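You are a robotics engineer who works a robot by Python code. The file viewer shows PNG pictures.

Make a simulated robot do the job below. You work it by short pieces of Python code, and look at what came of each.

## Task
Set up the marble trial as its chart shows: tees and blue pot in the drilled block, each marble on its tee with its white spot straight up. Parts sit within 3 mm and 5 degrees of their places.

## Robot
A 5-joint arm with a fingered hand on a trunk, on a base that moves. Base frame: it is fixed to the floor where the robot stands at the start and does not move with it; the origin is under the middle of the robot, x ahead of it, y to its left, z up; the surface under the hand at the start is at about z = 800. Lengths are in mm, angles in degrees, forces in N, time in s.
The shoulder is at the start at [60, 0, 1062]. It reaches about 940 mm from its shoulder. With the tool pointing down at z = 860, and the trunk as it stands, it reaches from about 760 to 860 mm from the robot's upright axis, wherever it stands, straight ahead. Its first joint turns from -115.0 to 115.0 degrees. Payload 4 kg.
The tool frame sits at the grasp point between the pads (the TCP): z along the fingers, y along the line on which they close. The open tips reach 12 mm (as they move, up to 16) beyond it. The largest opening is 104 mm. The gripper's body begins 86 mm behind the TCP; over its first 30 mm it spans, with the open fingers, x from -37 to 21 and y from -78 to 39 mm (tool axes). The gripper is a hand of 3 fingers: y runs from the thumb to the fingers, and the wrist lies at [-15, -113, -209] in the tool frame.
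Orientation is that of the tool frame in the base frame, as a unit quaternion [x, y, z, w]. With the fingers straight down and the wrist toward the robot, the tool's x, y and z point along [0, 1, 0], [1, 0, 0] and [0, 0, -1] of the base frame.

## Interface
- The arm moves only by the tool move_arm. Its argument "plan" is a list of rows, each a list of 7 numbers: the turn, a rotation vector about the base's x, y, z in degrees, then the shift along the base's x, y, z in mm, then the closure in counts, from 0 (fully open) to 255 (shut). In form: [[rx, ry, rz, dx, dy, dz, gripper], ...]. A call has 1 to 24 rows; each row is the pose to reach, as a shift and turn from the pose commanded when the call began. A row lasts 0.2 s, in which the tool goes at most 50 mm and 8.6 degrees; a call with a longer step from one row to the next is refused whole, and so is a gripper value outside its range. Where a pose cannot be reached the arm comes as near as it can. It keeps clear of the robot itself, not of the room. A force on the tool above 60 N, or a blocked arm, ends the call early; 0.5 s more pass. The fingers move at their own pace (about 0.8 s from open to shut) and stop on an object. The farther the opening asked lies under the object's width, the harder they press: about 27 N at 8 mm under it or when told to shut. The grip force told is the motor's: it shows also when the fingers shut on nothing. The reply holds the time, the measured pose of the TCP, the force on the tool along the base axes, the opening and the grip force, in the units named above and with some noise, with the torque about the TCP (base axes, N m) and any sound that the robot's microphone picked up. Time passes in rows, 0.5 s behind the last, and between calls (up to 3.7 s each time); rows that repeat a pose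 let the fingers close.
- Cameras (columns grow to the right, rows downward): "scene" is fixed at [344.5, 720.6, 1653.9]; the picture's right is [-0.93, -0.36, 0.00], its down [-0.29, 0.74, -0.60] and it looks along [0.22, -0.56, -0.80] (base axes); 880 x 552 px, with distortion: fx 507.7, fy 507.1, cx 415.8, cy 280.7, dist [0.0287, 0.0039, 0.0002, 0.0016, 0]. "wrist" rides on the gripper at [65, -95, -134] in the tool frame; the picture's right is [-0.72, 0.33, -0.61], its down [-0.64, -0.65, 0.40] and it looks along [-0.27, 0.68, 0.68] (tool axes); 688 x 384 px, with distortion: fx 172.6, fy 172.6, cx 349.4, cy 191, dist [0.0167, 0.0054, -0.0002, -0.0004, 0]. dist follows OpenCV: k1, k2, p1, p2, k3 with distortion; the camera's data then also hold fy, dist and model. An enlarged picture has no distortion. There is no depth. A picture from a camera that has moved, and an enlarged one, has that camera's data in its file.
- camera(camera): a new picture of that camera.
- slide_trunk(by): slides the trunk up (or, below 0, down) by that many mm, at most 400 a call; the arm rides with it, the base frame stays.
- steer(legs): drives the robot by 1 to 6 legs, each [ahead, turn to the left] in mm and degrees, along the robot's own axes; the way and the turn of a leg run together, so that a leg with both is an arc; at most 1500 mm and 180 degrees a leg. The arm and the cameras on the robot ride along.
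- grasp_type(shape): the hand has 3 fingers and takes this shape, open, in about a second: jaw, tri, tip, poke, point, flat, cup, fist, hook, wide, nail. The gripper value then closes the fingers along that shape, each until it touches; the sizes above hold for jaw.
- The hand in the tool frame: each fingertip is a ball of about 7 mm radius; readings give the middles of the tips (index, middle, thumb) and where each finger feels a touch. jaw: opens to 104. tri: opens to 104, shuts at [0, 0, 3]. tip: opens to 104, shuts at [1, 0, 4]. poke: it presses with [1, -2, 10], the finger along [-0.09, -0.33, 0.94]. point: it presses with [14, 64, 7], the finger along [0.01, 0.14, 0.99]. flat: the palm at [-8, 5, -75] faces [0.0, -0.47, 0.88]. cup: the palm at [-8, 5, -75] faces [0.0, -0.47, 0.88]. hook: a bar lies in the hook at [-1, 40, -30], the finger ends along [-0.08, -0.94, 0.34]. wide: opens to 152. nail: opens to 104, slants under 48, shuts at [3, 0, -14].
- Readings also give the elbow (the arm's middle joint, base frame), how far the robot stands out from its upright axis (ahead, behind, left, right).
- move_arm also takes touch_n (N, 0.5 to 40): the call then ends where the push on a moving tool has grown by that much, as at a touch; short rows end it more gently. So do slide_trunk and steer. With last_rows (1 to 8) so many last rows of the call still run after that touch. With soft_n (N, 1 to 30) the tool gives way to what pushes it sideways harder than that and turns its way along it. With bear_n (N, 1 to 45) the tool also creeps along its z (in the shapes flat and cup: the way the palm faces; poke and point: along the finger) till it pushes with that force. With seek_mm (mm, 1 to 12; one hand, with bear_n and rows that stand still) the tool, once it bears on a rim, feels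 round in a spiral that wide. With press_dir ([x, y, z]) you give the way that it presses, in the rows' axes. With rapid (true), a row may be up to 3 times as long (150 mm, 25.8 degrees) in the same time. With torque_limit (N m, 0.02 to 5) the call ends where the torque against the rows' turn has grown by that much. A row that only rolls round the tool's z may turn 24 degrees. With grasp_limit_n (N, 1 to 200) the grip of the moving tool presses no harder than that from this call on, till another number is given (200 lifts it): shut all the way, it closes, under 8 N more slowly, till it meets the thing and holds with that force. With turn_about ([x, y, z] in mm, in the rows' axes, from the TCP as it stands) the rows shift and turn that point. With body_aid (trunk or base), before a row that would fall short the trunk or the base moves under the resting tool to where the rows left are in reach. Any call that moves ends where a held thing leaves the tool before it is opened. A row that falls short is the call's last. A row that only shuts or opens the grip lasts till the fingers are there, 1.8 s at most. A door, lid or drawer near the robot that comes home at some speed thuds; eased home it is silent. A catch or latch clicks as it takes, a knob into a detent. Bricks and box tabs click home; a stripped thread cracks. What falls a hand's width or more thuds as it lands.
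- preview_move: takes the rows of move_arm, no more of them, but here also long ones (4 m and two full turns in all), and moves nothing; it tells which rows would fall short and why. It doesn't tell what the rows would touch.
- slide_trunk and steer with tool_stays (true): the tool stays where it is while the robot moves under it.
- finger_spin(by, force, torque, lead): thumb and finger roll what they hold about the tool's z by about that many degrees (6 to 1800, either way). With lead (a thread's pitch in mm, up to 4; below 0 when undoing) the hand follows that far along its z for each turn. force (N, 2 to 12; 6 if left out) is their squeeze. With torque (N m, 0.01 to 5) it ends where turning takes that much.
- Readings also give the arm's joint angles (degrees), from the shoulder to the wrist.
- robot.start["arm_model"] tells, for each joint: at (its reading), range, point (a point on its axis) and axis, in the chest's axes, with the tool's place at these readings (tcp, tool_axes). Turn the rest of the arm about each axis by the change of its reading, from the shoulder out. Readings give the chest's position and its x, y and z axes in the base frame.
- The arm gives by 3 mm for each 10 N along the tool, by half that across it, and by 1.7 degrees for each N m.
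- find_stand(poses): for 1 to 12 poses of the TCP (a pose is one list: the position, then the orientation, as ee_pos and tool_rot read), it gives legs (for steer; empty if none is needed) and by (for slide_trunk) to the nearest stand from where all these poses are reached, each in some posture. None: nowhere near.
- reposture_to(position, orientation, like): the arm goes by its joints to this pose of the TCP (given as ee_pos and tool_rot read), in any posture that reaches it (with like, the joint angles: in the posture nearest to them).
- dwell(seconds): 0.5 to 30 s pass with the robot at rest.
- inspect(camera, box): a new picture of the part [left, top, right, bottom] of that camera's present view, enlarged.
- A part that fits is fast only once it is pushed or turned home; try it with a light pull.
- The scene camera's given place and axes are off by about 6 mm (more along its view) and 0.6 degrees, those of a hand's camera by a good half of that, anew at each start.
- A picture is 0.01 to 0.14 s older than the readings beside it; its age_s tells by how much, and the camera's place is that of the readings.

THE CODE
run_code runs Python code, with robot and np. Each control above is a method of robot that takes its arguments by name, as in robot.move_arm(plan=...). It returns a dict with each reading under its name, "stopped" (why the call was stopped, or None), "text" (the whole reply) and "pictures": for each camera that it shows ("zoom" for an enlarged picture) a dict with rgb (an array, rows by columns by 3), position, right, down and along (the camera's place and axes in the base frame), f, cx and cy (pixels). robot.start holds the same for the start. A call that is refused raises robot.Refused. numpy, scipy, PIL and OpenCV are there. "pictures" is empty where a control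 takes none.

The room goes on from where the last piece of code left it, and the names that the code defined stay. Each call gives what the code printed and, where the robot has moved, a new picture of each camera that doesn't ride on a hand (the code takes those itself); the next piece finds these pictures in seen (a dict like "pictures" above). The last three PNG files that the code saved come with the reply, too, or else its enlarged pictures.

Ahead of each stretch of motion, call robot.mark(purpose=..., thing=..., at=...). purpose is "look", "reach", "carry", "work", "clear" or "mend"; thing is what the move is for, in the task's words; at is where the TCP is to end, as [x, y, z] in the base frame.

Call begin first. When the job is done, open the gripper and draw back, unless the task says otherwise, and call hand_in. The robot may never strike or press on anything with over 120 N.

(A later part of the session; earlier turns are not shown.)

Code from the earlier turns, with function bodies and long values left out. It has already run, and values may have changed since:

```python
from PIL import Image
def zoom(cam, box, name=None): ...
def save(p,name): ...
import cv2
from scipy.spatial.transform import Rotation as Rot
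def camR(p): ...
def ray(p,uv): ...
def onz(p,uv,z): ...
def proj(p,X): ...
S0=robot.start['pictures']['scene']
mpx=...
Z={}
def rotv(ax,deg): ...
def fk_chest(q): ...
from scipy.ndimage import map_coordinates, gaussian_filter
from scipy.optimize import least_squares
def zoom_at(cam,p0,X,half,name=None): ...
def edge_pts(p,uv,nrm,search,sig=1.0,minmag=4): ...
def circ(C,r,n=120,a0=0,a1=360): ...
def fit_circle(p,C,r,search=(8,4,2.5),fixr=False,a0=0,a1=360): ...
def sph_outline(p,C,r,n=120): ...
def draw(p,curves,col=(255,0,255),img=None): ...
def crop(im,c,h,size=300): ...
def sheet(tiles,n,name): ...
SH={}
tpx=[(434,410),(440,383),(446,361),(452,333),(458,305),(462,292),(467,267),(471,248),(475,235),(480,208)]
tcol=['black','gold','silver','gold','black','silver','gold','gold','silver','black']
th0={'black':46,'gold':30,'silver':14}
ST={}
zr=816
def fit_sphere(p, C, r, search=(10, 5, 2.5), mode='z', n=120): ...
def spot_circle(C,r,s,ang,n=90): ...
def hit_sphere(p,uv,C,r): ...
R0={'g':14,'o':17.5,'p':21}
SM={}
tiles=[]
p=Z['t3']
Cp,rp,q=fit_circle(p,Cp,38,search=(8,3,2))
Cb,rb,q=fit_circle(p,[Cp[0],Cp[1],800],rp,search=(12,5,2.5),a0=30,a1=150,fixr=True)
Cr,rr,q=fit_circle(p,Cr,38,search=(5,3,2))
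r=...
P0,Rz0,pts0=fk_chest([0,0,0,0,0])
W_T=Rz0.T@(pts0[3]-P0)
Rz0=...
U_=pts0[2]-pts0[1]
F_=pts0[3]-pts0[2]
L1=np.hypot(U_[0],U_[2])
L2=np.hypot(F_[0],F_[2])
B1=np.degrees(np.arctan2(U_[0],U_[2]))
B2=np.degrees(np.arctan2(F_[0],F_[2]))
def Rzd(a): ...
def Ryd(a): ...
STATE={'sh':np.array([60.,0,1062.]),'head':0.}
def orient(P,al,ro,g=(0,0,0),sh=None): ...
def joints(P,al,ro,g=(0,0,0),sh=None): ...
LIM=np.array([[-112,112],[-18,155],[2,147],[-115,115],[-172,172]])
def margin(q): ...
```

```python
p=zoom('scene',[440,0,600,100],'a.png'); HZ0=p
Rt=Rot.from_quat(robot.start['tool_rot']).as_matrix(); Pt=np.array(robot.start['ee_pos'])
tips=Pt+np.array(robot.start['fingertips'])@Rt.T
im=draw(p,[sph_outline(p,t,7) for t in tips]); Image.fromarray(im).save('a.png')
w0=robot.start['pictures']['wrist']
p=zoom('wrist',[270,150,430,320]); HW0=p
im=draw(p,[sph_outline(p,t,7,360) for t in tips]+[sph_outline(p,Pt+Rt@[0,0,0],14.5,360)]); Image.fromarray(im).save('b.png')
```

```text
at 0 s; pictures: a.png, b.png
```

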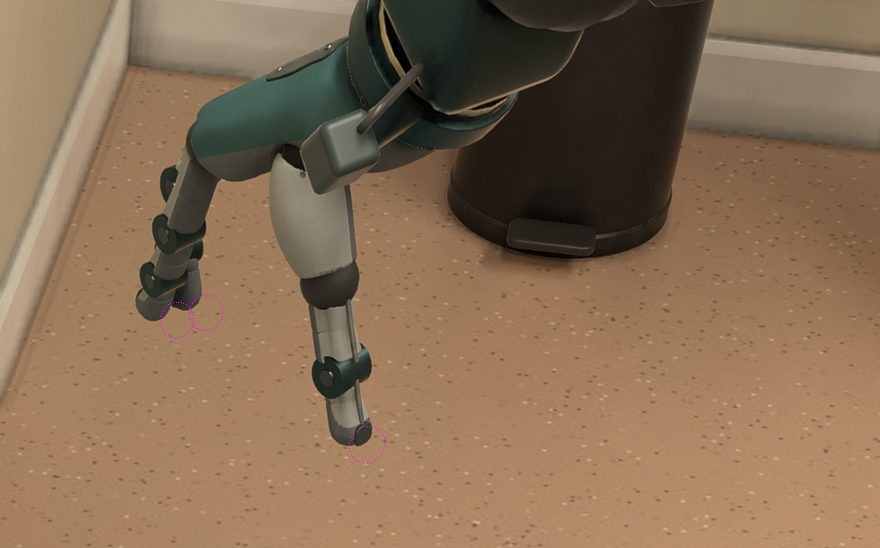

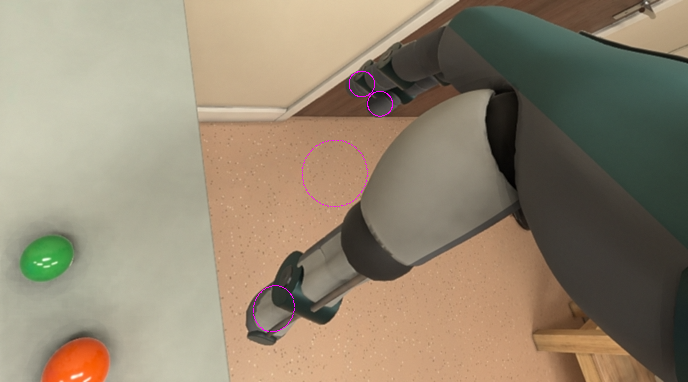

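```python
def fit_spot(p,C,r,s0=None,ang=None,search=(6,3,2.5),verbose=False):
    """spot direction on sphere (C,r) in picture p"""
    im=np.asarray(p['rgb'],float); o=np.array(p['position'],float)
    if s0 is None:
        ol=proj(p,sph_outline(p,C,r*1.02)); mk=np.zeros(im.shape[:2],np.uint8); cv2.fillPoly(mk,[np.round(ol).astype(np.int32)],1)
        mx=im.max(2); mn=im.min(2); wh=((mx-mn)/(mx+1)<0.22)&(mx>130)&(mk>0)
        wh=cv2.morphologyEx(wh.astype(np.uint8),cv2.MORPH_OPEN,np.ones((3,3),np.uint8))
        n,lab,st,_=cv2.connectedComponentsWithStats(wh)
        best=None
        for i in range(1,n):
            vv,uu=np.nonzero(lab==i); N,_=hit_sphere(p,np.c_[uu,vv],C,r)
            v=(o-C)/np.linalg.norm(o-C); wgt=1/np.clip(N@v,0.25,1)
            if best is None or wgt.sum()>best[0]: best=(wgt.sum(),(N*wgt[:,None]).sum(0))
        if best is None: return None
        s0=best[1]
    s=np.array(s0,float)/np.linalg.norm(s0); a=SPOTANG if ang is None or ang=='free' else ang
    for se in search:
        X=spot_circle(C,r*SPOTR,s,a); V=o-X; V/=np.linalg.norm(V,axis=1)[:,None]
        vis=(((X-C)/r)*V).sum(1)>0.2
        uv=proj(p,X); nn=proj(p,spot_circle(C,r*SPOTR,s,a+.5))-uv
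        tg=np.roll(uv,-1,0)-np.roll(uv,1,0); n2=np.c_[tg[:,1],-tg[:,0]]; n2/=np.linalg.norm(n2,axis=1)[:,None]
        E,ok=edge_pts(p,uv,n2,se,minmag=10); ok&=vis
        if ok.sum()<8: return s,a,0.
        N,hit=hit_sphere(p,E[ok],C,r*SPOTR); N=N[hit]
        if len(N)<8: return s,a,0.
        e1=np.cross(s,[.3,.2,.9]); e1/=np.linalg.norm(e1); e2=np.cross(s,e1)
        def sv(x): v=s+x[0]*e1+x[1]*e2; return v/np.linalg.norm(v)
        f=lambda x:np.degrees(np.arccos(np.clip(N@sv(x),-1,1)))-(x[2] if ang=='free' else a)
        so=least_squares(f,[0,0,a],loss='cauchy',f_scale=0.7); res=f(so.x); s=sv(so.x)
        if ang=='free': a=so.x[2]
    return s,a,float((np.abs(res)<1.2).sum()/90)
SPOTANG=23.; SPOTR=1.0
def azel(s): return np.round([np.degrees(np.arctan2(s[1],s[0])),np.degrees(np.arccos(s[2]/np.linalg.norm(s)))],1)
tiles=[]
for k in ['o2','p1','g1','g2']:
    C,r,p=SM[k]; s,a,q=fit_spot(p,C,r,ang='free' if k in('o2','p1') else None); print(k,s,azel(s),a,q)
    tiles.append(crop(draw(p,[sph_outline(p,C,r),spot_circle(C,r,s,a)]),proj(p,C)[0],70,350))
sheet(tiles,4,'a.png')

from scipy.interpolate import PchipInterpolator, CubicSpline
CMD={'P':np.array([578.0,-347.3,1019.4]),'R':None,'al':143.,'ro':-0.66,'grip':0}
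CMD['R']=orient(CMD['P'],143.,-0.66)[0]
LAST={'r':robot.start}; LOG=[]
def cnt(opening): return float(np.clip(255*(1-opening/104.),0,255))
def bezier_path(W,rad):
    """polyline W (n x d, first 3 = position) with rounded corners"""
    W=[np.array(w,float) for w in W]; out=[W[0]]
    def ln(d): return max(np.linalg.norm(d[:3]),5*np.linalg.norm(d[3:5]),1e-6)
    for i in range(1,len(W)-1):
        a,b,c=W[i-1],W[i],W[i+1]; rd=rad[i-1] if hasattr(rad,'__len__') else rad
        fa=min(rd/ln(b-a),0.5 if i>1 else 0.7); fc=min(rd/ln(c-b),0.5 if i<len(W)-2 else 0.7)
        p0=b+(a-b)*fa; p2=b+(c-b)*fc
        out+=list(np.linspace(out[-1],p0,30)[1:])
        for t in np.linspace(0,1,20)[1:]: out.append((1-t)**2*p0+2*t*(1-t)*b+t*t*p2)
    out+=list(np.linspace(out[-1],W[-1],30)[1:])
    return np.array(out)
def plan(wps,g=(0,0,0),v=42,w=7.5,rad=30,v0=12,v1=8,acc=14,start=None):
    """wps: list of (P,al,ro,grip); returns list of (Ptcp,R,al,ro,grip)"""
    g=np.array(g,float); c=CMD if start is None else start
    W=[np.r_[c['P']+c['R']@g,c['al'],c['ro'],c['grip']]]+[np.r_[P,al,ro,gr] for P,al,ro,gr in wps]
    D=bezier_path(W,rad); Rs=[orient(d[:3],d[3],d[4],g)[0] for d in D]; Ps=np.array([d[:3]-R@g for d,R in zip(D,Rs)])
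    ds=np.array([max(np.linalg.norm(Ps[i+1]-Ps[i]),np.degrees(Rot.from_matrix(Rs[i+1]@Rs[i].T).magnitude())*v/w,1e-6) for i in range(len(D)-1)])
    S=np.r_[0,np.cumsum(ds)]; sm=(S[1:]+S[:-1])/2
    vel=np.minimum(v,np.minimum(np.sqrt(v0**2+2*acc*sm),np.sqrt(v1**2+2*acc*(S[-1]-sm))))
    T=np.r_[0,np.cumsum(ds/vel)]; n=max(1,int(np.ceil(T[-1]-1e-6))); out=[]
    for t in np.linspace(0,T[-1],n+1)[1:]:
        d=np.array([np.interp(t,T,D[:,j]) for j in range(6)]); R=orient(d[:3],d[3],d[4],g)[0]
        out.append((d[:3]-R@g,R,d[3],d[4],d[5]))
    return out
def rows_of(path):
    return [list(map(float,np.r_[np.degrees(Rot.from_matrix(R@CMD['R'].T).as_rotvec()),P-CMD['P'],round(gr)])) for P,R,al,ro,gr in path]
def meas(r=None):
    r=LAST['r'] if r is None else r
    return np.array(r['ee_pos'],float),Rot.from_quat(r['tool_rot']).as_matrix()
def alro(R):
    u=R[2]; v=Rz0@u; return np.degrees(np.arccos(v[2])),np.degrees(np.arctan2(v[1],-v[0]))
def report(r):
    P,R=meas(r); e=np.degrees(Rot.from_matrix(R@CMD['R'].T).as_rotvec())
    print('t=%.1f stop=%s P=%s dP=%s dR=%s F=%s open=%s grip=%s chest=%s'%(r['time_s'],r['stopped'],P,P-CMD['P'],e,r['wrist_force'],r['opening'],r['grasp_force'],r['chest position']))
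def run(path,quiet=False,**kw):
    while path:
        part,path=path[:24],path[24:]
        r=robot.move_arm(plan=rows_of(part),**kw); LAST['r']=r
        P,R,al,ro,gr=part[-1]
        if r['stopped']:
            P,R=meas(r); al,ro=alro(R); path=[]
        CMD.update(P=np.array(P),R=R,al=al,ro=ro,grip=gr); LOG.append((dict(CMD),{k:v for k,v in r.items() if k!='pictures'}))
        if not quiet or r['stopped']: report(r)
    return r
pa=plan([((535,-60,990),143,0,cnt(75))]); print(len(pa)); print(robot.preview_move(plan=rows_of(pa))['text'])
```

```text
o2 [-0.55  0.79  0.25] [124.8  75.5] 24.73864974251528 1.0
p1 [-0.99  0.09 -0.08] [175.   94.7] 24.127459693452572 0.6111111111111112
g1 [0.78 0.59 0.19] [37.2 78.9] 23.0 0.4888888888888889
g2 [-0.92 -0.39  0.01] [-157.1   89.3] 23.0 0.45555555555555555
9
every row is in reach
fingertips at the last pose, as now bent (base frame): [[593.0, -63.0, 987.0], [592.0, -80.0, 986.0], [477.0, -51.0, 988.0]]
at 0 s; pictures: scene, a.png
```

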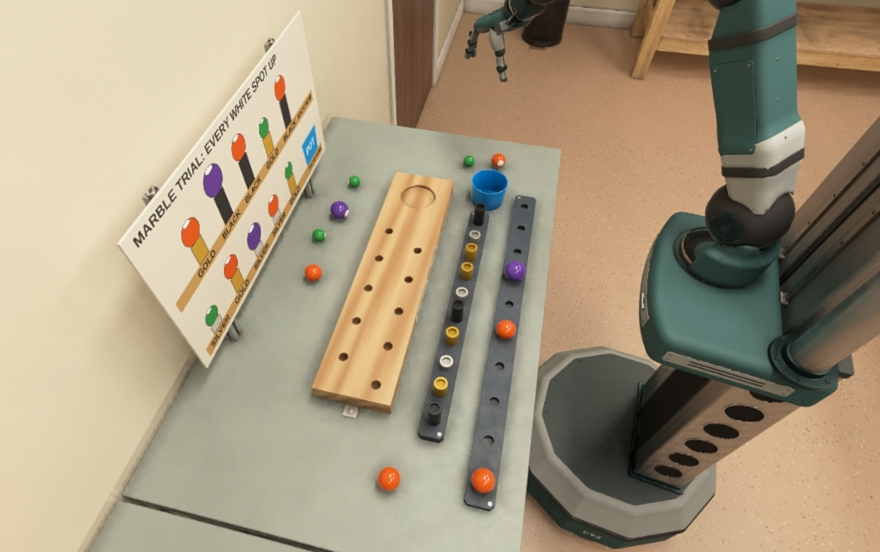

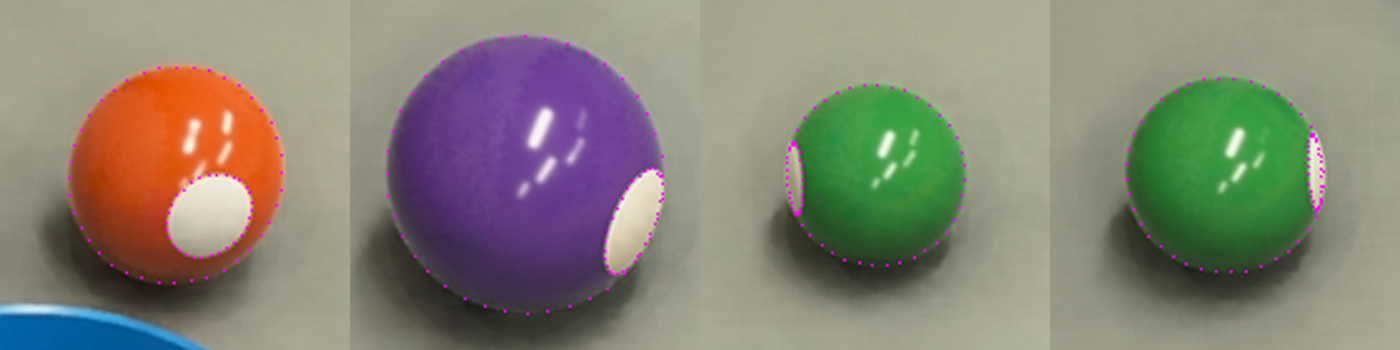

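```python
SPOTANG=24.5
CAL={'scene':np.zeros(6),'wrist':np.zeros(6)}   # translation (camera axes), rotvec deg
def fixp(p,cam,dv=None):
    q=dict(p); 
    if 'raw' not in q: q['raw']=(np.array(p['position'],float),camR(p))
    o,R=q['raw']; c=CAL[cam]
    o2=o+R@c[:3]; R2=R@Rot.from_rotvec(np.radians(c[3:])).as_matrix()
    if dv is not None:   # dv=(pivot, 6-vector) world correction
        Rd=Rot.from_rotvec(np.radians(dv[1][3:])).as_matrix(); o2=dv[0]+dv[1][:3]+Rd@(o2-dv[0]); R2=Rd@R2
    q.update(position=o2,right=R2[:,0],down=R2[:,1],along=R2[:,2]); return q
def coarse(p,curve,C,rng,step=0.7,sig=1.5):
    key='_gm'
    if key not in p:
        im=gaussian_filter(np.asarray(p['rgb'],float),(sig,sig,0)); p[key]=(np.gradient(im,axis=1),np.gradient(im,axis=0))
    gx,gy=p[key]; uv=proj(p,curve); tg=np.roll(uv,-1,0)-np.roll(uv,1,0); n=np.c_[tg[:,1],-tg[:,0]]; n/=np.linalg.norm(n,axis=1)[:,None]
    c=proj(p,C)[0]; sc=p['f']/((np.array(C)-p['position'])@p['along']); R_=int(rng*sc)+1; st=max(1,int(step*sc*.6))
    off=np.array([(a,b) for a in range(-R_,R_+1,st) for b in range(-R_,R_+1,st)])
    Q=np.round(uv[None]+off[:,None]).astype(int); H,W=gx.shape[:2]; ins=(Q[...,0]>=0)&(Q[...,0]<W)&(Q[...,1]>=0)&(Q[...,1]<H)
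    U=np.clip(Q[...,0],0,W-1); V=np.clip(Q[...,1],0,H-1)
    m=np.linalg.norm(gx[V,U]*n[None,:,0,None]+gy[V,U]*n[None,:,1,None],axis=-1)*ins
    s=np.sqrt(np.minimum(m,25)).mean(1); return onz(p,c+off[s.argmax()],C[2])[0]
LM={}
for k,(C,r,p) in SH.items(): LM[k]=dict(t='c',X=C.copy(),r=8.5)
for i,(C,r,p) in ST.items(): LM['T%d'%i]=dict(t='c',X=C.copy(),r=7.85)
for k,(C,r,p) in SM.items(): LM[k]=dict(t='s',X=C.copy(),r={'g':14.45,'o':17.9,'p':21.2}[k[0]])
LM['pot']=dict(t='c',X=Cp.copy(),r=39.5); LM['rec']=dict(t='c',X=Cr.copy(),r=39.07)
VIEWS={}; OBS=[]
def add_obs(vid,name,p,C):
    d=np.array(C)-p['position']; d=camR(p).T@d; OBS.append((vid,name,d/np.linalg.norm(d)))
VIEWS['S']=dict(cam='scene',raw=(np.array(S0['position'],float),camR(S0)),dv=None)
for k,(C,r,p) in SH.items(): add_obs('S',k,p,C)
for i,(C,r,p) in ST.items(): add_obs('S','T%d'%i,p,C)
for k,(C,r,p) in SM.items(): add_obs('S',k,p,C)
add_obs('S','pot',Z['t3'],Cp); add_obs('S','rec',Z['t3'],Cr)
MPICS={}
def wzoom(w,X,rad,cam='wrist',dv=None):
    H,W=w['rgb'].shape[:2]; ol=proj(w,sph_outline(w,X,rad)); hw=max(W/12+.5,np.ptp(ol[:,0])/2,np.ptp(ol[:,1])/2*W/H); hh=hw*H/W
    u,v=(ol.max(0)+ol.min(0))/2; hw=min(hw,W/2); hh=min(hh,H/2); u=np.clip(u,hw,W-hw); v=np.clip(v,hh,H-hh)
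    return fixp(zoom(cam,[int(round(u-hw)),int(round(v-hh)),int(round(u+hw)),int(round(v+hh))]),cam,dv)
def inview(w,X,m=6):
    c=(np.array(X)-w['position'])@camR(w); H,W=w['rgb'].shape[:2]
    if c[2]<20 or abs(c[0]/c[2])>2.3 or abs(c[1]/c[2])>1.4: return False
    u,v=proj(w,X)[0]; return m<u<W-m and m<v<H-m
def wview(vid,rng=4,names=None,qmin=0.6,out='v.png',size=150):
    w=fixp(robot.camera(camera='wrist')['pictures']['wrist'],'wrist'); P,R=meas()
    VIEWS[vid]=dict(cam='wrist',raw=w['raw'],dv=(P,np.zeros(6)),P=P,R=R,cmd=dict(CMD),w=w); tiles=[]; txt=[]
    for k,l in LM.items():
        if l.get('gone') or (names is not None and k not in names) or not inview(w,l['X']): continue
        X,r=l['X'],l['r']; p=wzoom(w,X,r+rng+3)
        try:
            if l['t']=='c':
                C=coarse(p,circ(X,r,60),X,rng); C,r2,q=fit_circle(p,C,r,search=(3.5,2.5)); cv=[circ(C,r2)]
            else:
                C=coarse(p,sph_outline(p,X,r,60),X,rng); C,r2,q=fit_sphere(p,C,r,search=(4,2.5)); cv=[sph_outline(p,C,r2)]
                MPICS.setdefault(k,[]).append((vid,{a:b for a,b in p.items() if a[0]!='_'},C,r2,q))
        except Exception as e: continue
        good=q>=qmin and abs(r2/r-1)<0.09
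        if good: add_obs(vid,k,p,C); txt.append('%s(%.1f,%.1f r%.2f q%.1f)'%(k,*(C-X)[:2],r2,q))
        ol=proj(p,sph_outline(p,C,r*1.5)); t=crop(draw(p,cv),proj(p,C)[0],np.ptp(ol,axis=0).max()/2,size)
        cv2.putText(t,k+('' if good else ' x'),(3,15),0,0.5,(255,255,255),1); tiles.append(t)
    print(vid,' '.join(txt))
    if out and tiles: sheet(tiles,min(9,len(tiles)),out)
    return w
w=wview('W0',rng=14,size=220)
```

```text
W0 g1(-14.4,1.2 r14.30 q0.9) g3(-11.8,7.1 r14.10 q0.8) o2(-10.9,8.0 r17.72 q1.0)
at 0 s; pictures: v.png
```

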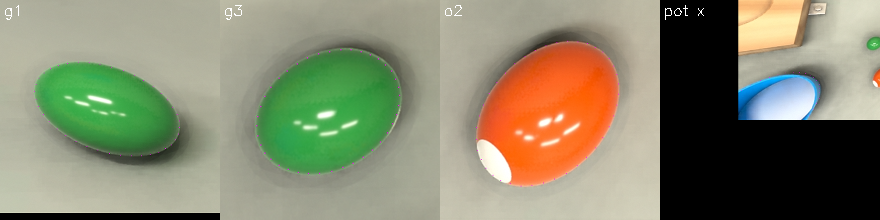

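```python
for l in LM.values(): l['X']=l['X']+[-12,4,0]
robot.mark(purpose='reach',thing='black tee',at=[425,400,850])
r=run(plan([((530,-20,985),143,0,cnt(75))]))
print(r['text']); print(r['pictures'].keys())
w=wview('W1',rng=8)
Image.fromarray(w['rgb']).resize((1376,768),Image.LANCZOS).save('w.png')
```

```text
t=2.6 stop=None P=[531.3 -21.6 983. ] dP=[ 1.3 -1.6 -2. ] dR=[-0.08  0.08 -0.02] F=[1.0, 0.6, -0.5] open=75.8 grip=0.1 chest=[-0.6, -0.5, 1061.5]
time_s: 2.6
ee_pos: [531.3, -21.6, 983.0]
tool_rot: [0.733, 0.68, -0.001, 0.0]
wrist_force: [1.0, 0.6, -0.5]
ft_torque: [0.02, 0.0, -0.04]
opening: 75.8
grasp_force: 0.1
shape: jaw
fingertips: [[6.2, 44.1, 4.4], [-11.5, 45.7, 4.0], [0.3, -46.2, 2.9]]
joint angles: [4.4, 4.9, 0.0, 126.1, 0.0, 12.1, -0.1]
elbow: [124.6, -4.0, 1394.7]
joints allow a turn about the tool's z of: [0.0, 0.0]
trunk travel left (down, up): [-575.0, 415.0]
robot x, y, heading: [0.9, 1.1, -0.1]
stands out: [603.0, 286.0, 326.0, 326.0]
chest position: [-0.6, -0.5, 1061.5]
chest axes: [[1.0, 0.0, -0.0001], [0.0, 1.0, 0.0], [0.0001, 0.0, 1.0]]
dict_keys([])
W1 B2(5.4,-0.7 r8.42 q1.0) B3(4.6,-0.1 r8.45 q1.0) B4(4.0,0.3 r8.48 q1.0) B5(3.3,0.5 r8.50 q1.0) F3(5.3,0.5 r8.47 q1.0) F4(4.5,0.9 r8.50 q1.0) F5(3.7,1.3 r8.52 q1.0) T5(5.0,0.9 r8.07 q1.0) T6(4.4,1.5 r8.08 q1.0) T7(3.9,1.7 r8.06 q1.0) T8(3.3,1.6 r7.93 q1.0) T9(2.7,2.4 r7.78 q1.0) g1(-2.0,-4.6 r13.95 q0.8) g2(-0.7,-7.6 r13.97 q0.8) g3(-0.2,0.2 r14.27 q0.9) p1(-1.1,-6.4 r20.31 q0.8) o1(-0.1,-9.4 r17.40 q1.0) o2(0.4,1.2 r17.61 q0.9) pot(1.6,1.3 r39.34 q1.0) rec(1.8,0.4 r39.06 q0.8)
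at 3 s; pictures: scene, v.png, w.png
```

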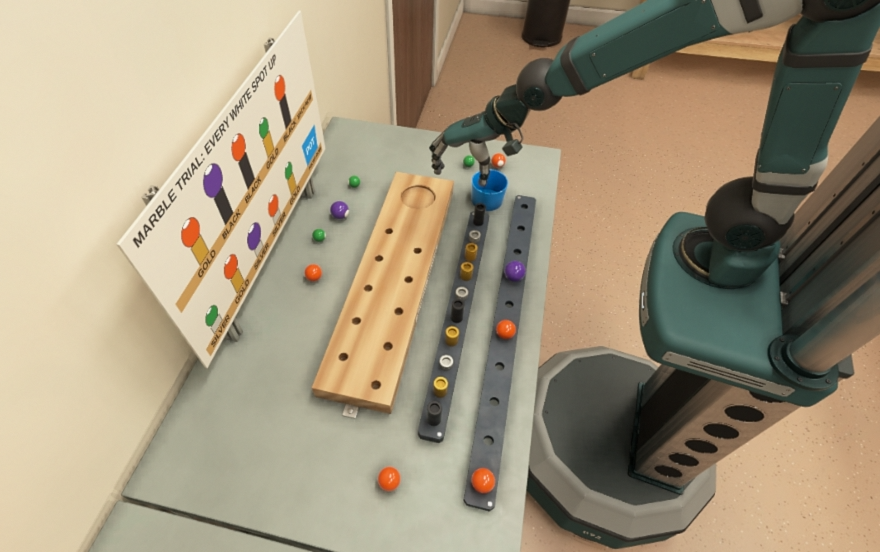

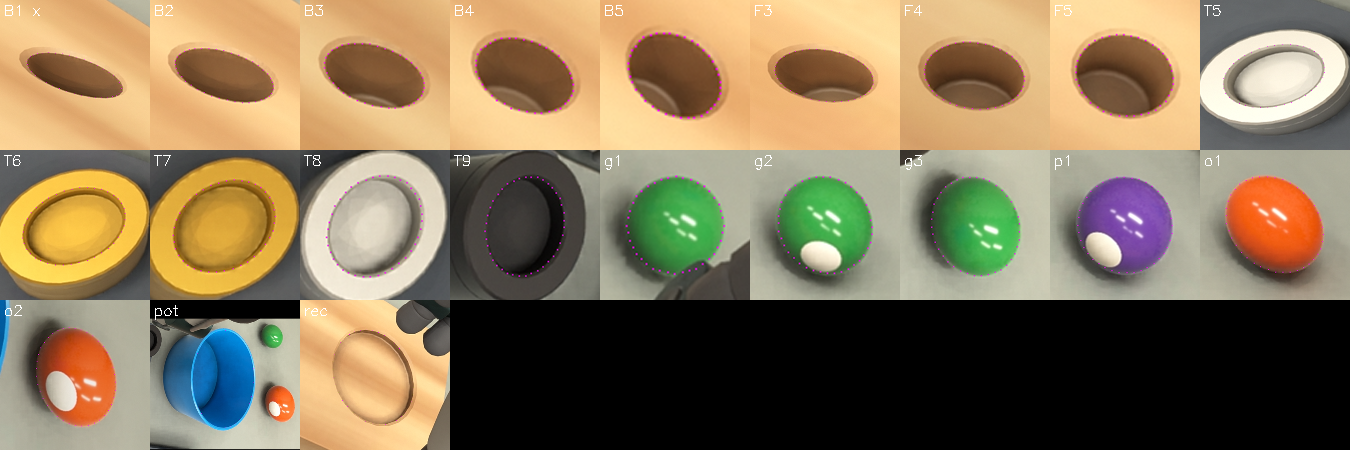

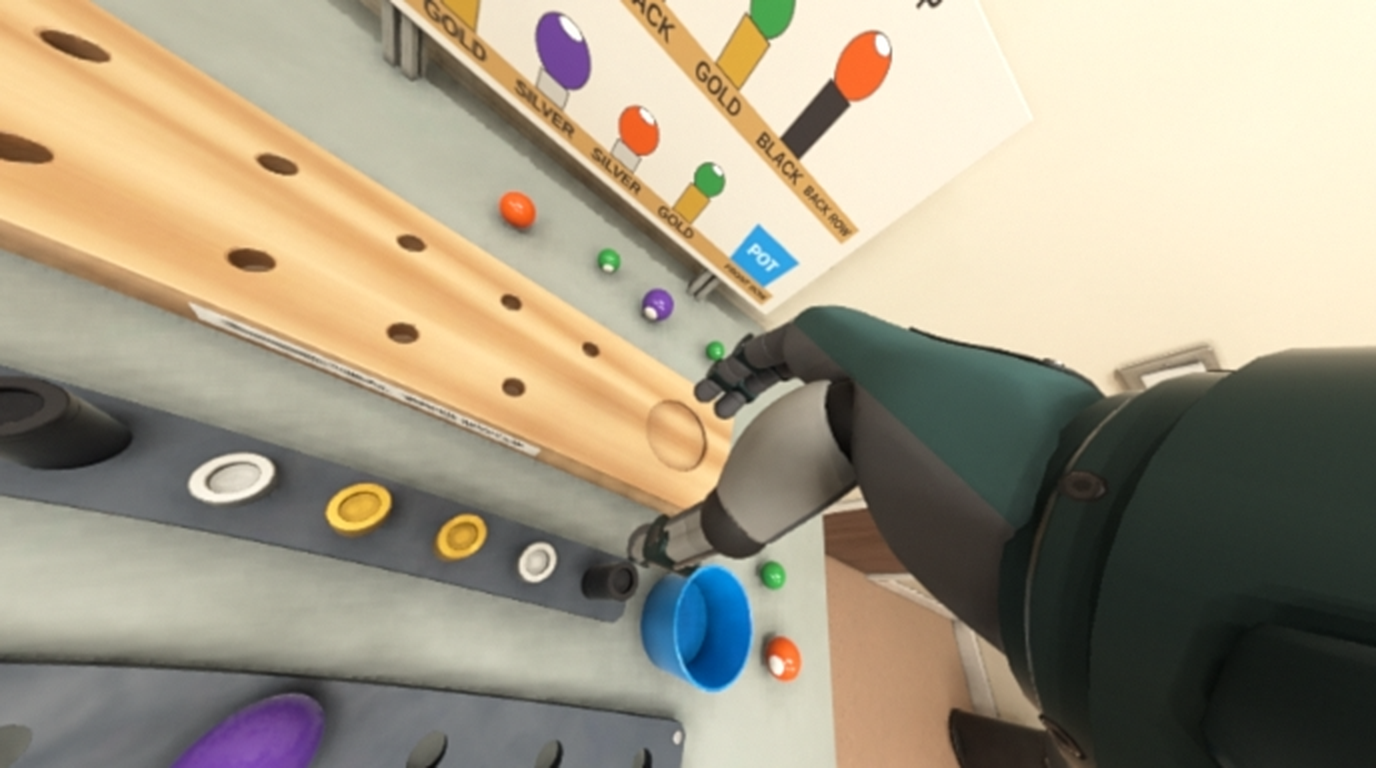

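```python
CAM_T=np.array([65,-95,-134.])
def toolpose_from_cam(raw):
    o,Rc=raw; R=Rc@RC_T.T; return o-R@CAM_P,R
P_,R_=meas(robot.start); RC_T=R_.T@camR(w0); CAM_P=R_.T@(w0['position']-P_); print(CAM_P,RC_T)
print(toolpose_from_cam(VIEWS['W1']['raw'])[0], meas()[0], fk_chest([4.4,4.9,126.1,12.1,-.1])[0]+[0,0,1062])
r=run(plan([((480,230,955),143,0,cnt(55))]))
w=wview('W2',rng=8)
print(toolpose_from_cam(VIEWS['W2']['raw'])[0],r['joint angles'],r['fingertips'])
```

```text
[  66.89  -95.1  -135.36] [[-0.72 -0.64 -0.27]
 [ 0.33 -0.65  0.68]
 [-0.61  0.4   0.68]]
[531.47 -23.19 982.66] [531.3 -21.6 983. ] [531.28 -21.2  983.11]
t=4.7 stop=None P=[479.1 229.4 955.9] dP=[-0.9 -0.6  0.9] dR=[ 0.1  -0.06 -0.09] F=[-1.5, 0.5, 0.1] open=54.8 grip=0.0 chest=[-0.8, -0.5, 1061.5]
code6:36: RuntimeWarning: invalid value encountered in sqrt
  return o+ (d*np.sqrt(1-s*s)+s*(np.cos(a)[:,None]*e1+np.sin(a)[:,None]*e2))*np.sqrt(D*D-r*r)
W2 B1(8.9,-2.6 r8.43 q1.0) B2(8.6,-2.6 r8.40 q0.9) B5(7.8,-3.7 r8.41 q0.9) F1(9.0,-2.1 r8.49 q1.0) F2(8.6,-2.0 r8.53 q1.0) F3(8.2,-2.0 r8.53 q1.0) F5(7.5,-2.8 r8.49 q1.0) T2(8.0,-2.1 r7.76 q1.0) T3(7.7,-1.7 r7.78 q1.0) T4(7.5,-1.3 r7.75 q1.0) T5(7.0,-1.8 r7.74 q1.0) T6(6.7,-1.7 r7.66 q1.0) g1(0.5,-4.6 r14.18 q0.9) o3(7.7,-1.3 r17.98 q1.0) rec(6.4,-4.6 r39.11 q0.7)
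[479.61 228.21 955.17] [-26.9, 8.7, 0.0, 126.8, 0.0, 7.4, 0.1] [[7.2, 35.2, 3.1], [-10.7, 34.8, 3.8], [0.1, -34.0, 3.8]]
at 5 s; pictures: scene, v.png
```

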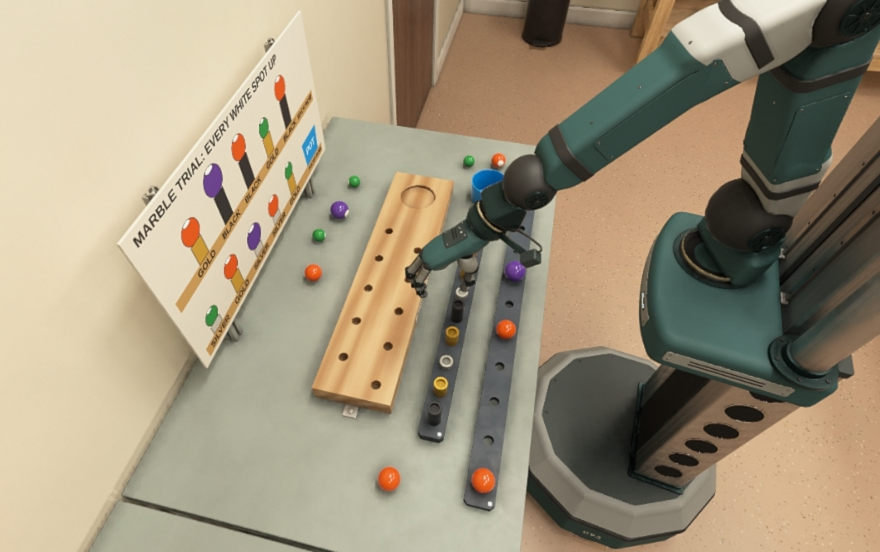

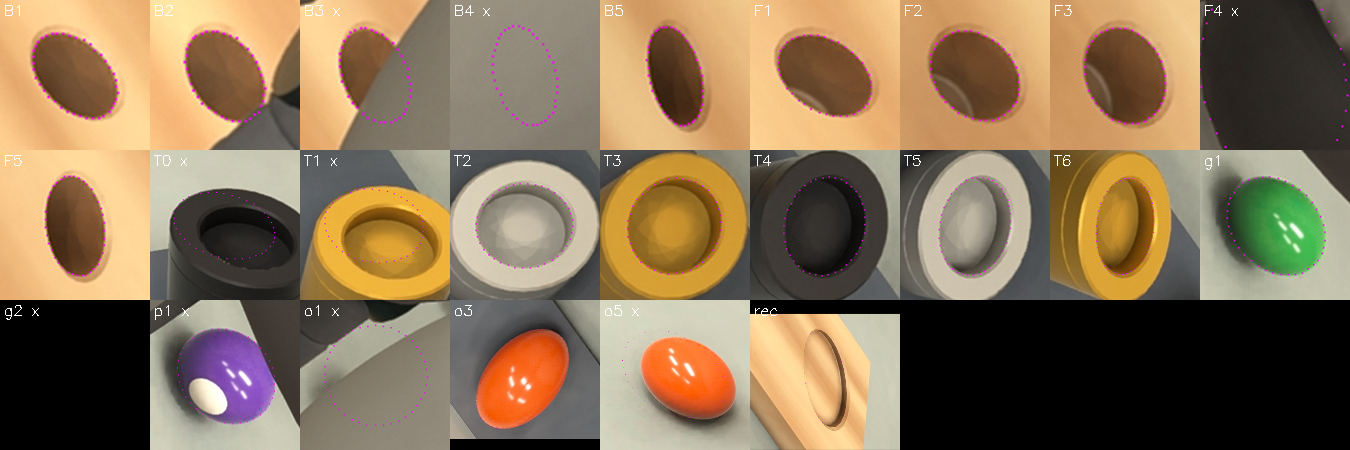

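```python
from scipy.sparse import lil_matrix
def campose(v,cal,dv):
    o,R=v['raw']; o2=o+R@cal[:3]; R2=R@Rot.from_rotvec(np.radians(cal[3:])).as_matrix()
    if dv is not None:
        Rd=Rot.from_rotvec(np.radians(dv[3:])).as_matrix(); o2=v['dv'][0]+dv[:3]+Rd@(o2-v['dv'][0]); R2=Rd@R2
    return o2,R2
TOOLOBS=[]   # (ray in wrist camera frame, tool point)
def BA(sp=0.6,sr=0.12,show=True):
    names=[k for k in LM if sum(o[1]==k for o in OBS)>=1]; wv=[k for k,v in VIEWS.items() if v['cam']=='wrist']
    ni={k:i for i,k in enumerate(names)}; vi={k:i for i,k in enumerate(wv)}
    x0=np.r_[CAL['scene'],CAL['wrist'],np.concatenate([VIEWS[k]['dv'][1] for k in wv]),np.concatenate([LM[k]['X'] for k in names])]
    nb=12+6*len(wv); X0=np.array([LM[k]['X'] for k in names])
    byv={}
    for vid,k,d in OBS:
        if k in ni: byv.setdefault(vid,[]).append((ni[k],d))
    byv={v:(np.array([a for a,b in l]),np.array([b for a,b in l])) for v,l in byv.items()}
    hol=[ni[k] for k in names if k[0] in 'BF' and len(k)==2]
    groups=[hol]+[[ni['T%d'%i] for i in range(10) if tcol[i]==c and 'T%d'%i in ni] for c in ('black','gold','silver')]
    groups+=[[ni[k] for k in g if k in ni] for g in (['g1','g2','g3'],['o1','o2','o5'],['o3','o4'])]
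    sg=np.array([0.5 if LM[k]['t']=='s' else 0.2 for k in names])
    def f(x,parts=False):
        X=x[nb:].reshape(-1,3); res=[]; pp={}
        for vid,(ii,D) in byv.items():
            v=VIEWS[vid]; o,R=campose(v,x[:6] if v['cam']=='scene' else x[6:12],None if v['cam']=='scene' else x[12+6*vi[vid]:18+6*vi[vid]])
            e=np.cross(D@R.T,X[ii]-o); pp[vid]=e; dist=np.linalg.norm(X[ii]-o,axis=1)
            res.append((e/(sg[ii]*(np.clip(dist/250,0.7,3) if v['cam']=='wrist' else 1.2))[:,None]).ravel())
        if parts: return pp
        res+=[x[:3]/[6,6,10],x[3:6]/0.6,x[6:9]/[3.5,3.5,5],x[9:12]/0.4,(x[12:nb].reshape(-1,6)/[sp,sp,sp,sr,sr,sr]).ravel(),((X-X0)/30).ravel()]
        for g in groups:
            if len(g)>1: res.append((X[g,2]-X[g,2].mean())/0.1)
        Rc=RC_T@Rot.from_rotvec(np.radians(x[9:12])).as_matrix(); oc=CAM_P+RC_T@x[6:9]
        for d,t,s in TOOLOBS: res.append(np.cross(Rc@d,t-oc)/s)
        return np.concatenate(res)
    so=least_squares(f,x0,loss='soft_l1',f_scale=2.0,x_scale='jac'); x=so.x
    CAL['scene']=x[:6].copy(); CAL['wrist']=x[6:12].copy()
    for k in wv: VIEWS[k]['dv']=(VIEWS[k]['dv'][0],x[12+6*vi[k]:18+6*vi[k]].copy())
    for k in names: LM[k]['X']=x[nb:].reshape(-1,3)[ni[k]].copy()
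    if show:
        cov=np.linalg.pinv(so.jac.T@so.jac); sd=np.sqrt(np.diag(cov))
        print('scene',CAL['scene'],sd[:6],'\nwrist',CAL['wrist'],sd[6:12]); pp=f(x,True)
        for k in wv: print(k,VIEWS[k]['dv'][1],'rms %.2f'%(np.sqrt((pp[k]**2).sum(1).mean()) if k in pp else 0))
        print('S rms %.2f'%np.sqrt((pp['S']**2).sum(1).mean()), 'sd X0',sd[nb:nb+3])
for k in ('W1','W2'):
    v=VIEWS[k]; print(k,v['R'].T@(v['raw'][0]-v['P']))
CAM_P=np.array([65.,-95,-134])
BA()
for k,l in LM.items(): print(k,l['X'],end='; ')
```

```text
W1 [  65.61  -94.68 -134.97]
W2 [  65.72  -95.14 -134.59]
scene [ 3.28  3.07  9.18 -0.08  0.11  0.32] [3.67 3.06 5.24 0.12 0.16 0.2 ] 
wrist [-0.53 -1.23  0.11  0.28 -0.18  0.05] [2.23 2.31 2.62 0.18 0.16 0.17]
W0 [-0.07 -0.25  0.   -0.04  0.01 -0.01] rms 0.15
W1 [0.09 0.44 0.01 0.04 0.   0.08] rms 0.17
W2 [-0.04 -0.18 -0.    0.01  0.   -0.05] rms 0.16
S rms 0.06 sd X0 [3.18 3.03 3.31]
B1 [621.05 353.63 835.24]; B2 [631.05 276.24 835.25]; B3 [641.11 198.69 835.25]; B4 [651.14 121.2  835.24]; B5 [661.17  43.72 835.24]; F1 [544.48 383.11 835.24]; F2 [554.47 305.63 835.24]; F3 [564.5  228.17 835.24]; F4 [574.54 150.65 835.24]; F5 [584.6   73.17 835.24]; T0 [432.32 398.98 866.02]; T1 [438.96 347.16 849.67]; T2 [445.65 295.53 833.68]; T3 [452.35 243.89 849.67]; T4 [458.93 192.35 866.02]; T5 [465.75 140.67 833.69]; T6 [472.48  88.89 849.67]; T7 [479.21  37.16 849.67]; T8 [485.83 -14.32 833.68]; T9 [492.49 -65.8  866.02]; g1 [809.9  -93.87 813.11]; g2 [809.23  90.68 813.11]; g3 [ 574.51 -261.68  813.12]; p1 [797.58  10.44 819.43]; p2 [381.68  47.11 826.29]; o1 [770.59 190.32 816.29]; o2 [ 506.2  -285.87  816.29]; o3 [363.54 189.04 826.32]; o4 [327.38 467.26 826.32]; o5 [466.01 514.41 816.29]; pot [ 497.69 -161.78  855.86]; rec [640.71 -78.25 833.98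];
at 5 s; pictures: none, as the robot has not moved
```

```python
for k in LM:
    if k[0] in 'BF': LM[k]['r']=8.35
    if k[0]=='T': LM[k]['r']=7.75
GT=np.array([-2.5,0,0])
X=LM['T0']['X']
r=run(plan([((X[0]+6,X[1]-25,915),143,0,cnt(50)),((X[0],X[1],895),143,0,cnt(48))],g=GT,rad=40))
w=wview('W3',rng=4)
BA()
print(LM['T0']['X'],LM['B2']['X'],r['fingertips'])
p=zoom('wrist',[250,150,430,320],'w.png')
```

```text
t=6.6 stop=None P=[430.1 399.2 895.8] dP=[-0.43 -1.53  0.8 ] dR=[-0.21  0.09  0.14] F=[0.2, -0.2, 0.2] open=48.6 grip=0.1 chest=[-0.7, -0.4, 1061.5]
W3 B2(3.1,-2.2 r8.25 q0.8) B3(3.2,-2.9 r8.21 q0.8) F2(2.4,-1.8 r8.33 q1.0) F3(2.5,-2.5 r8.31 q0.9) T0(1.6,-1.1 r7.50 q1.0) T1(1.7,-1.2 r7.56 q1.0) T2(1.6,-1.6 r7.56 q0.9) g2(3.7,-3.8 r14.39 q0.8) o1(3.6,-3.1 r17.64 q0.8) o4(1.2,-0.8 r17.87 q1.0) o5(1.5,-1.1 r17.71 q1.0)
scene [ 2.14  2.01 10.34 -0.06  0.15  0.39] [3.31 2.87 4.58 0.11 0.15 0.19] 
wrist [ 0.35 -1.62  0.24  0.27 -0.18  0.11] [2.16 2.15 2.56 0.16 0.15 0.16]
W0 [-0.16 -0.13 -0.02 -0.02  0.03 -0.  ] rms 0.14
W1 [0.15 0.52 0.22 0.02 0.01 0.05] rms 0.14
W2 [ 0.31 -0.64  0.28 -0.02 -0.02 -0.09] rms 0.12
W3 [-0.29  0.23 -0.48  0.06  0.04  0.05] rms 0.10
S rms 0.05 sd X0 [2.91 2.62 3.27]
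[433.55 398.18 867.14] [631.78 275.38 836.56] [[6.1, 30.5, 3.5], [-10.6, 31.6, 4.0], [-0.1, -31.5, 3.3]]
at 7 s; pictures: scene, v.png, w.png
```

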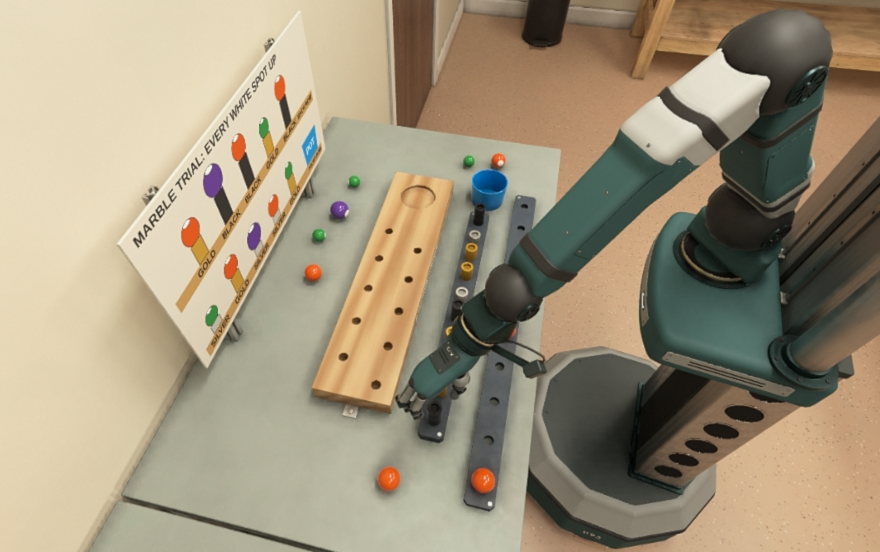

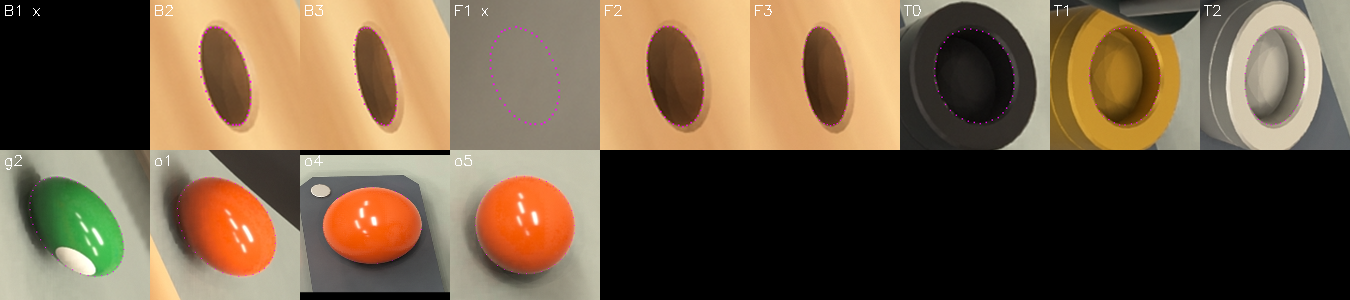

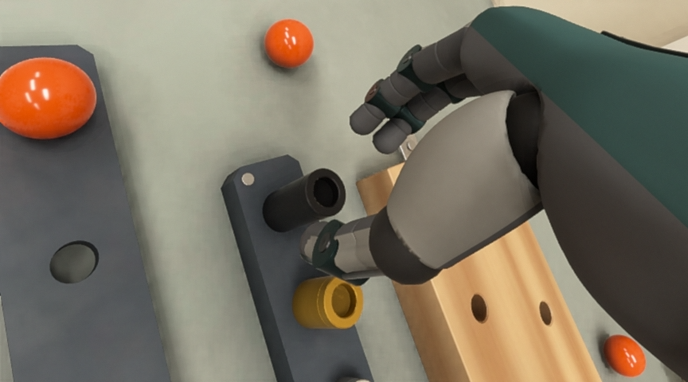

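```python
def vtool(vid):
    v=VIEWS[vid]; d=v['dv'][1]; Rd=Rot.from_rotvec(np.radians(d[3:])).as_matrix()
    P,R=toolpose_from_cam(v['raw']); return v['dv'][0]+d[:3]+Rd@(P-v['dv'][0]),Rd@R
CAM_P=np.array([65.5,-95,-134.6])
P,R=vtool('W3'); print(P,meas()[0])
tn=np.array([[6,31.3,3.6],[-11,31.4,4.0],[0,-31.6,3.3]]); tips=P+tn@R.T
v=VIEWS['W3']; w=fixp(v['w'],'wrist',v['dv'])
p=wzoom(w,P,20,dv=v['dv']); PW=p
Image.fromarray(cv2.resize(draw(p,[sph_outline(p,t,7,180) for t in tips]+[circ(LM['T0']['X'],7.6)]),None,fx=2,fy=2,interpolation=cv2.INTER_CUBIC)).save('a.png')
Sx=fixp(S0,'scene'); p=wzoom(Sx,P,20,cam='scene'); PS=p
Image.fromarray(cv2.resize(draw(p,[sph_outline(p,t,7,180) for t in tips]+[circ(LM['T0']['X'],7.6)])[100:450,200:700],None,fx=2,fy=2,interpolation=cv2.INTER_CUBIC)).save('b.png')
```

```text
[431.16 398.99 895.36] [430.1 399.2 895.8]
at 7 s; pictures: a.png, b.png
```

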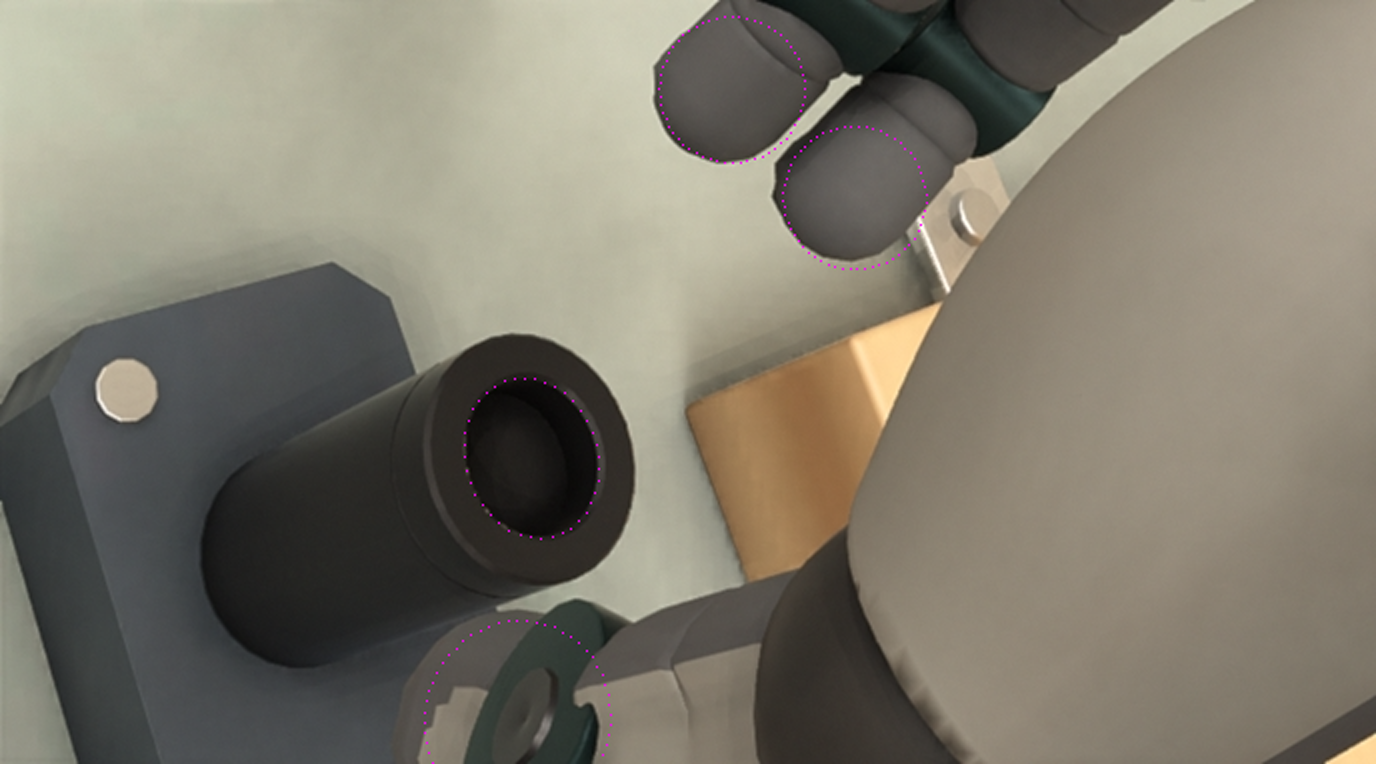

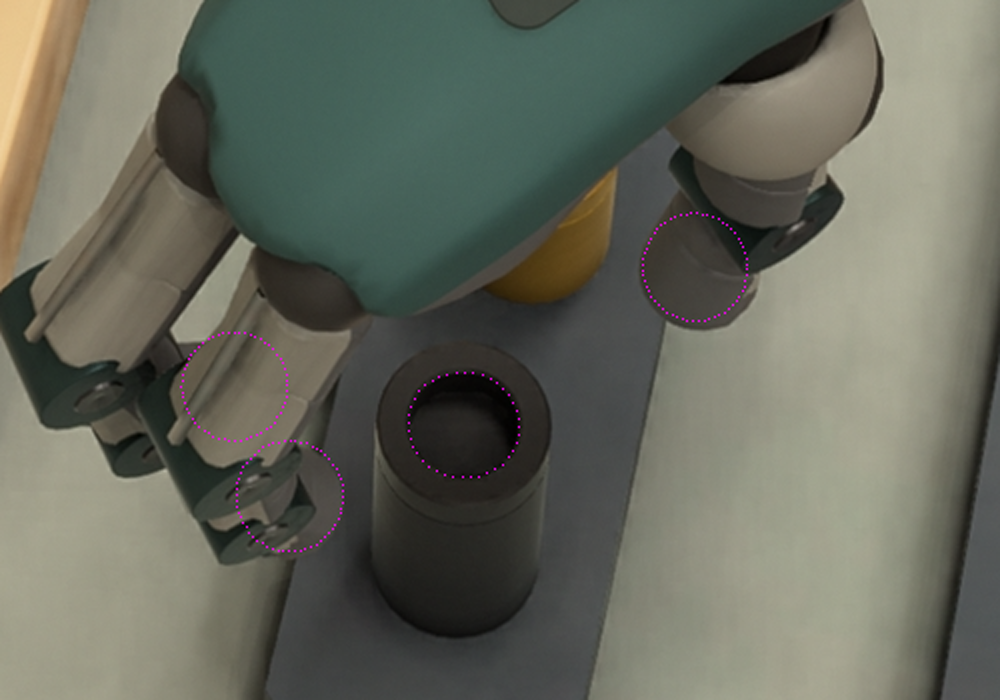

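```python
def hold(grip,n=1): return [(CMD['P'].copy(),CMD['R'],CMD['al'],CMD['ro'],grip)]*n
def then(path,grip,n=1): P,R,al,ro,_=path[-1]; return path+[(P,R,al,ro,grip)]*n
def st_of(path): P,R,al,ro,gr=path[-1]; return dict(P=P,R=R,al=al,ro=ro,grip=gr)
X=LM['T0']['X']
pa=plan([((X[0],X[1]+0.3,X[2]-8),143,0,cnt(44))],g=GT,v=20,v1=6)
r=run(then(pa,255,2),grasp_limit_n=16)
print(r['text'])
w=wview('W4',rng=3,names=['T0','T1','T2','F2','F3','B2','B3','o4','o5'])
P,R=vtool('W4'); p=wzoom(w,P,20); save(p,'a.png')
```

```text
t=9.4 stop=None P=[431.8 399.9 858.5] dP=[ 0.03 -0.33 -0.64] dR=[-0.21  0.09  0.06] F=[-0.5, -0.7, 0.7] open=16.1 grip=14.2 chest=[-0.7, -0.3, 1061.5]
time_s: 9.4
ee_pos: [431.8, 399.9, 858.5]
tool_rot: [0.378, 0.926, -0.002, 0.0]
wrist_force: [-0.5, -0.7, 0.7]
mean force: [-0.29, -0.03, 0.21]
ft_torque: [-0.02, 0.0, -0.03]
opening: 16.1
grasp_force: 14.2
shape: jaw
fingertips: [[5.9, 15.0, 4.7], [-12.0, 15.2, 4.0], [0.3, -15.5, 4.1]]
touch: [[3.5, 11.5, 4.7], [-9.2, 10.7, 3.1], [0.6, -10.8, 2.9]]
joint angles: [-45.5, 29.6, 0.0, 115.6, 0.0, -2.1, -0.1]
elbow: [200.0, 143.6, 1339.4]
joints allow a turn about the tool's z of: [0.0, 0.0]
trunk travel left (down, up): [-575.0, 415.0]
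robot x, y, heading: [0.9, 1.1, -0.1]
stands out: [485.0, 286.0, 443.0, 326.0]
chest position: [-0.7, -0.3, 1061.5]
chest axes: [[1.0, 0.0, 0.0], [0.0, 1.0, -0.0002], [0.0, 0.0002, 1.0]]
W4 B2(1.3,0.6 r8.07 q0.7) B3(0.8,0.8 r8.23 q0.7) F2(1.3,0.6 r8.22 q0.9) F3(1.2,0.6 r8.19 q0.8) T0(3.3,2.1 r7.35 q0.9) T1(1.3,0.6 r7.48 q1.0) T2(1.7,0.2 r7.98 q1.0) o4(1.1,0.7 r17.82 q1.0) o5(1.2,0.8 r17.68 q1.0)
at 9 s; pictures: scene, v.png, a.png
```

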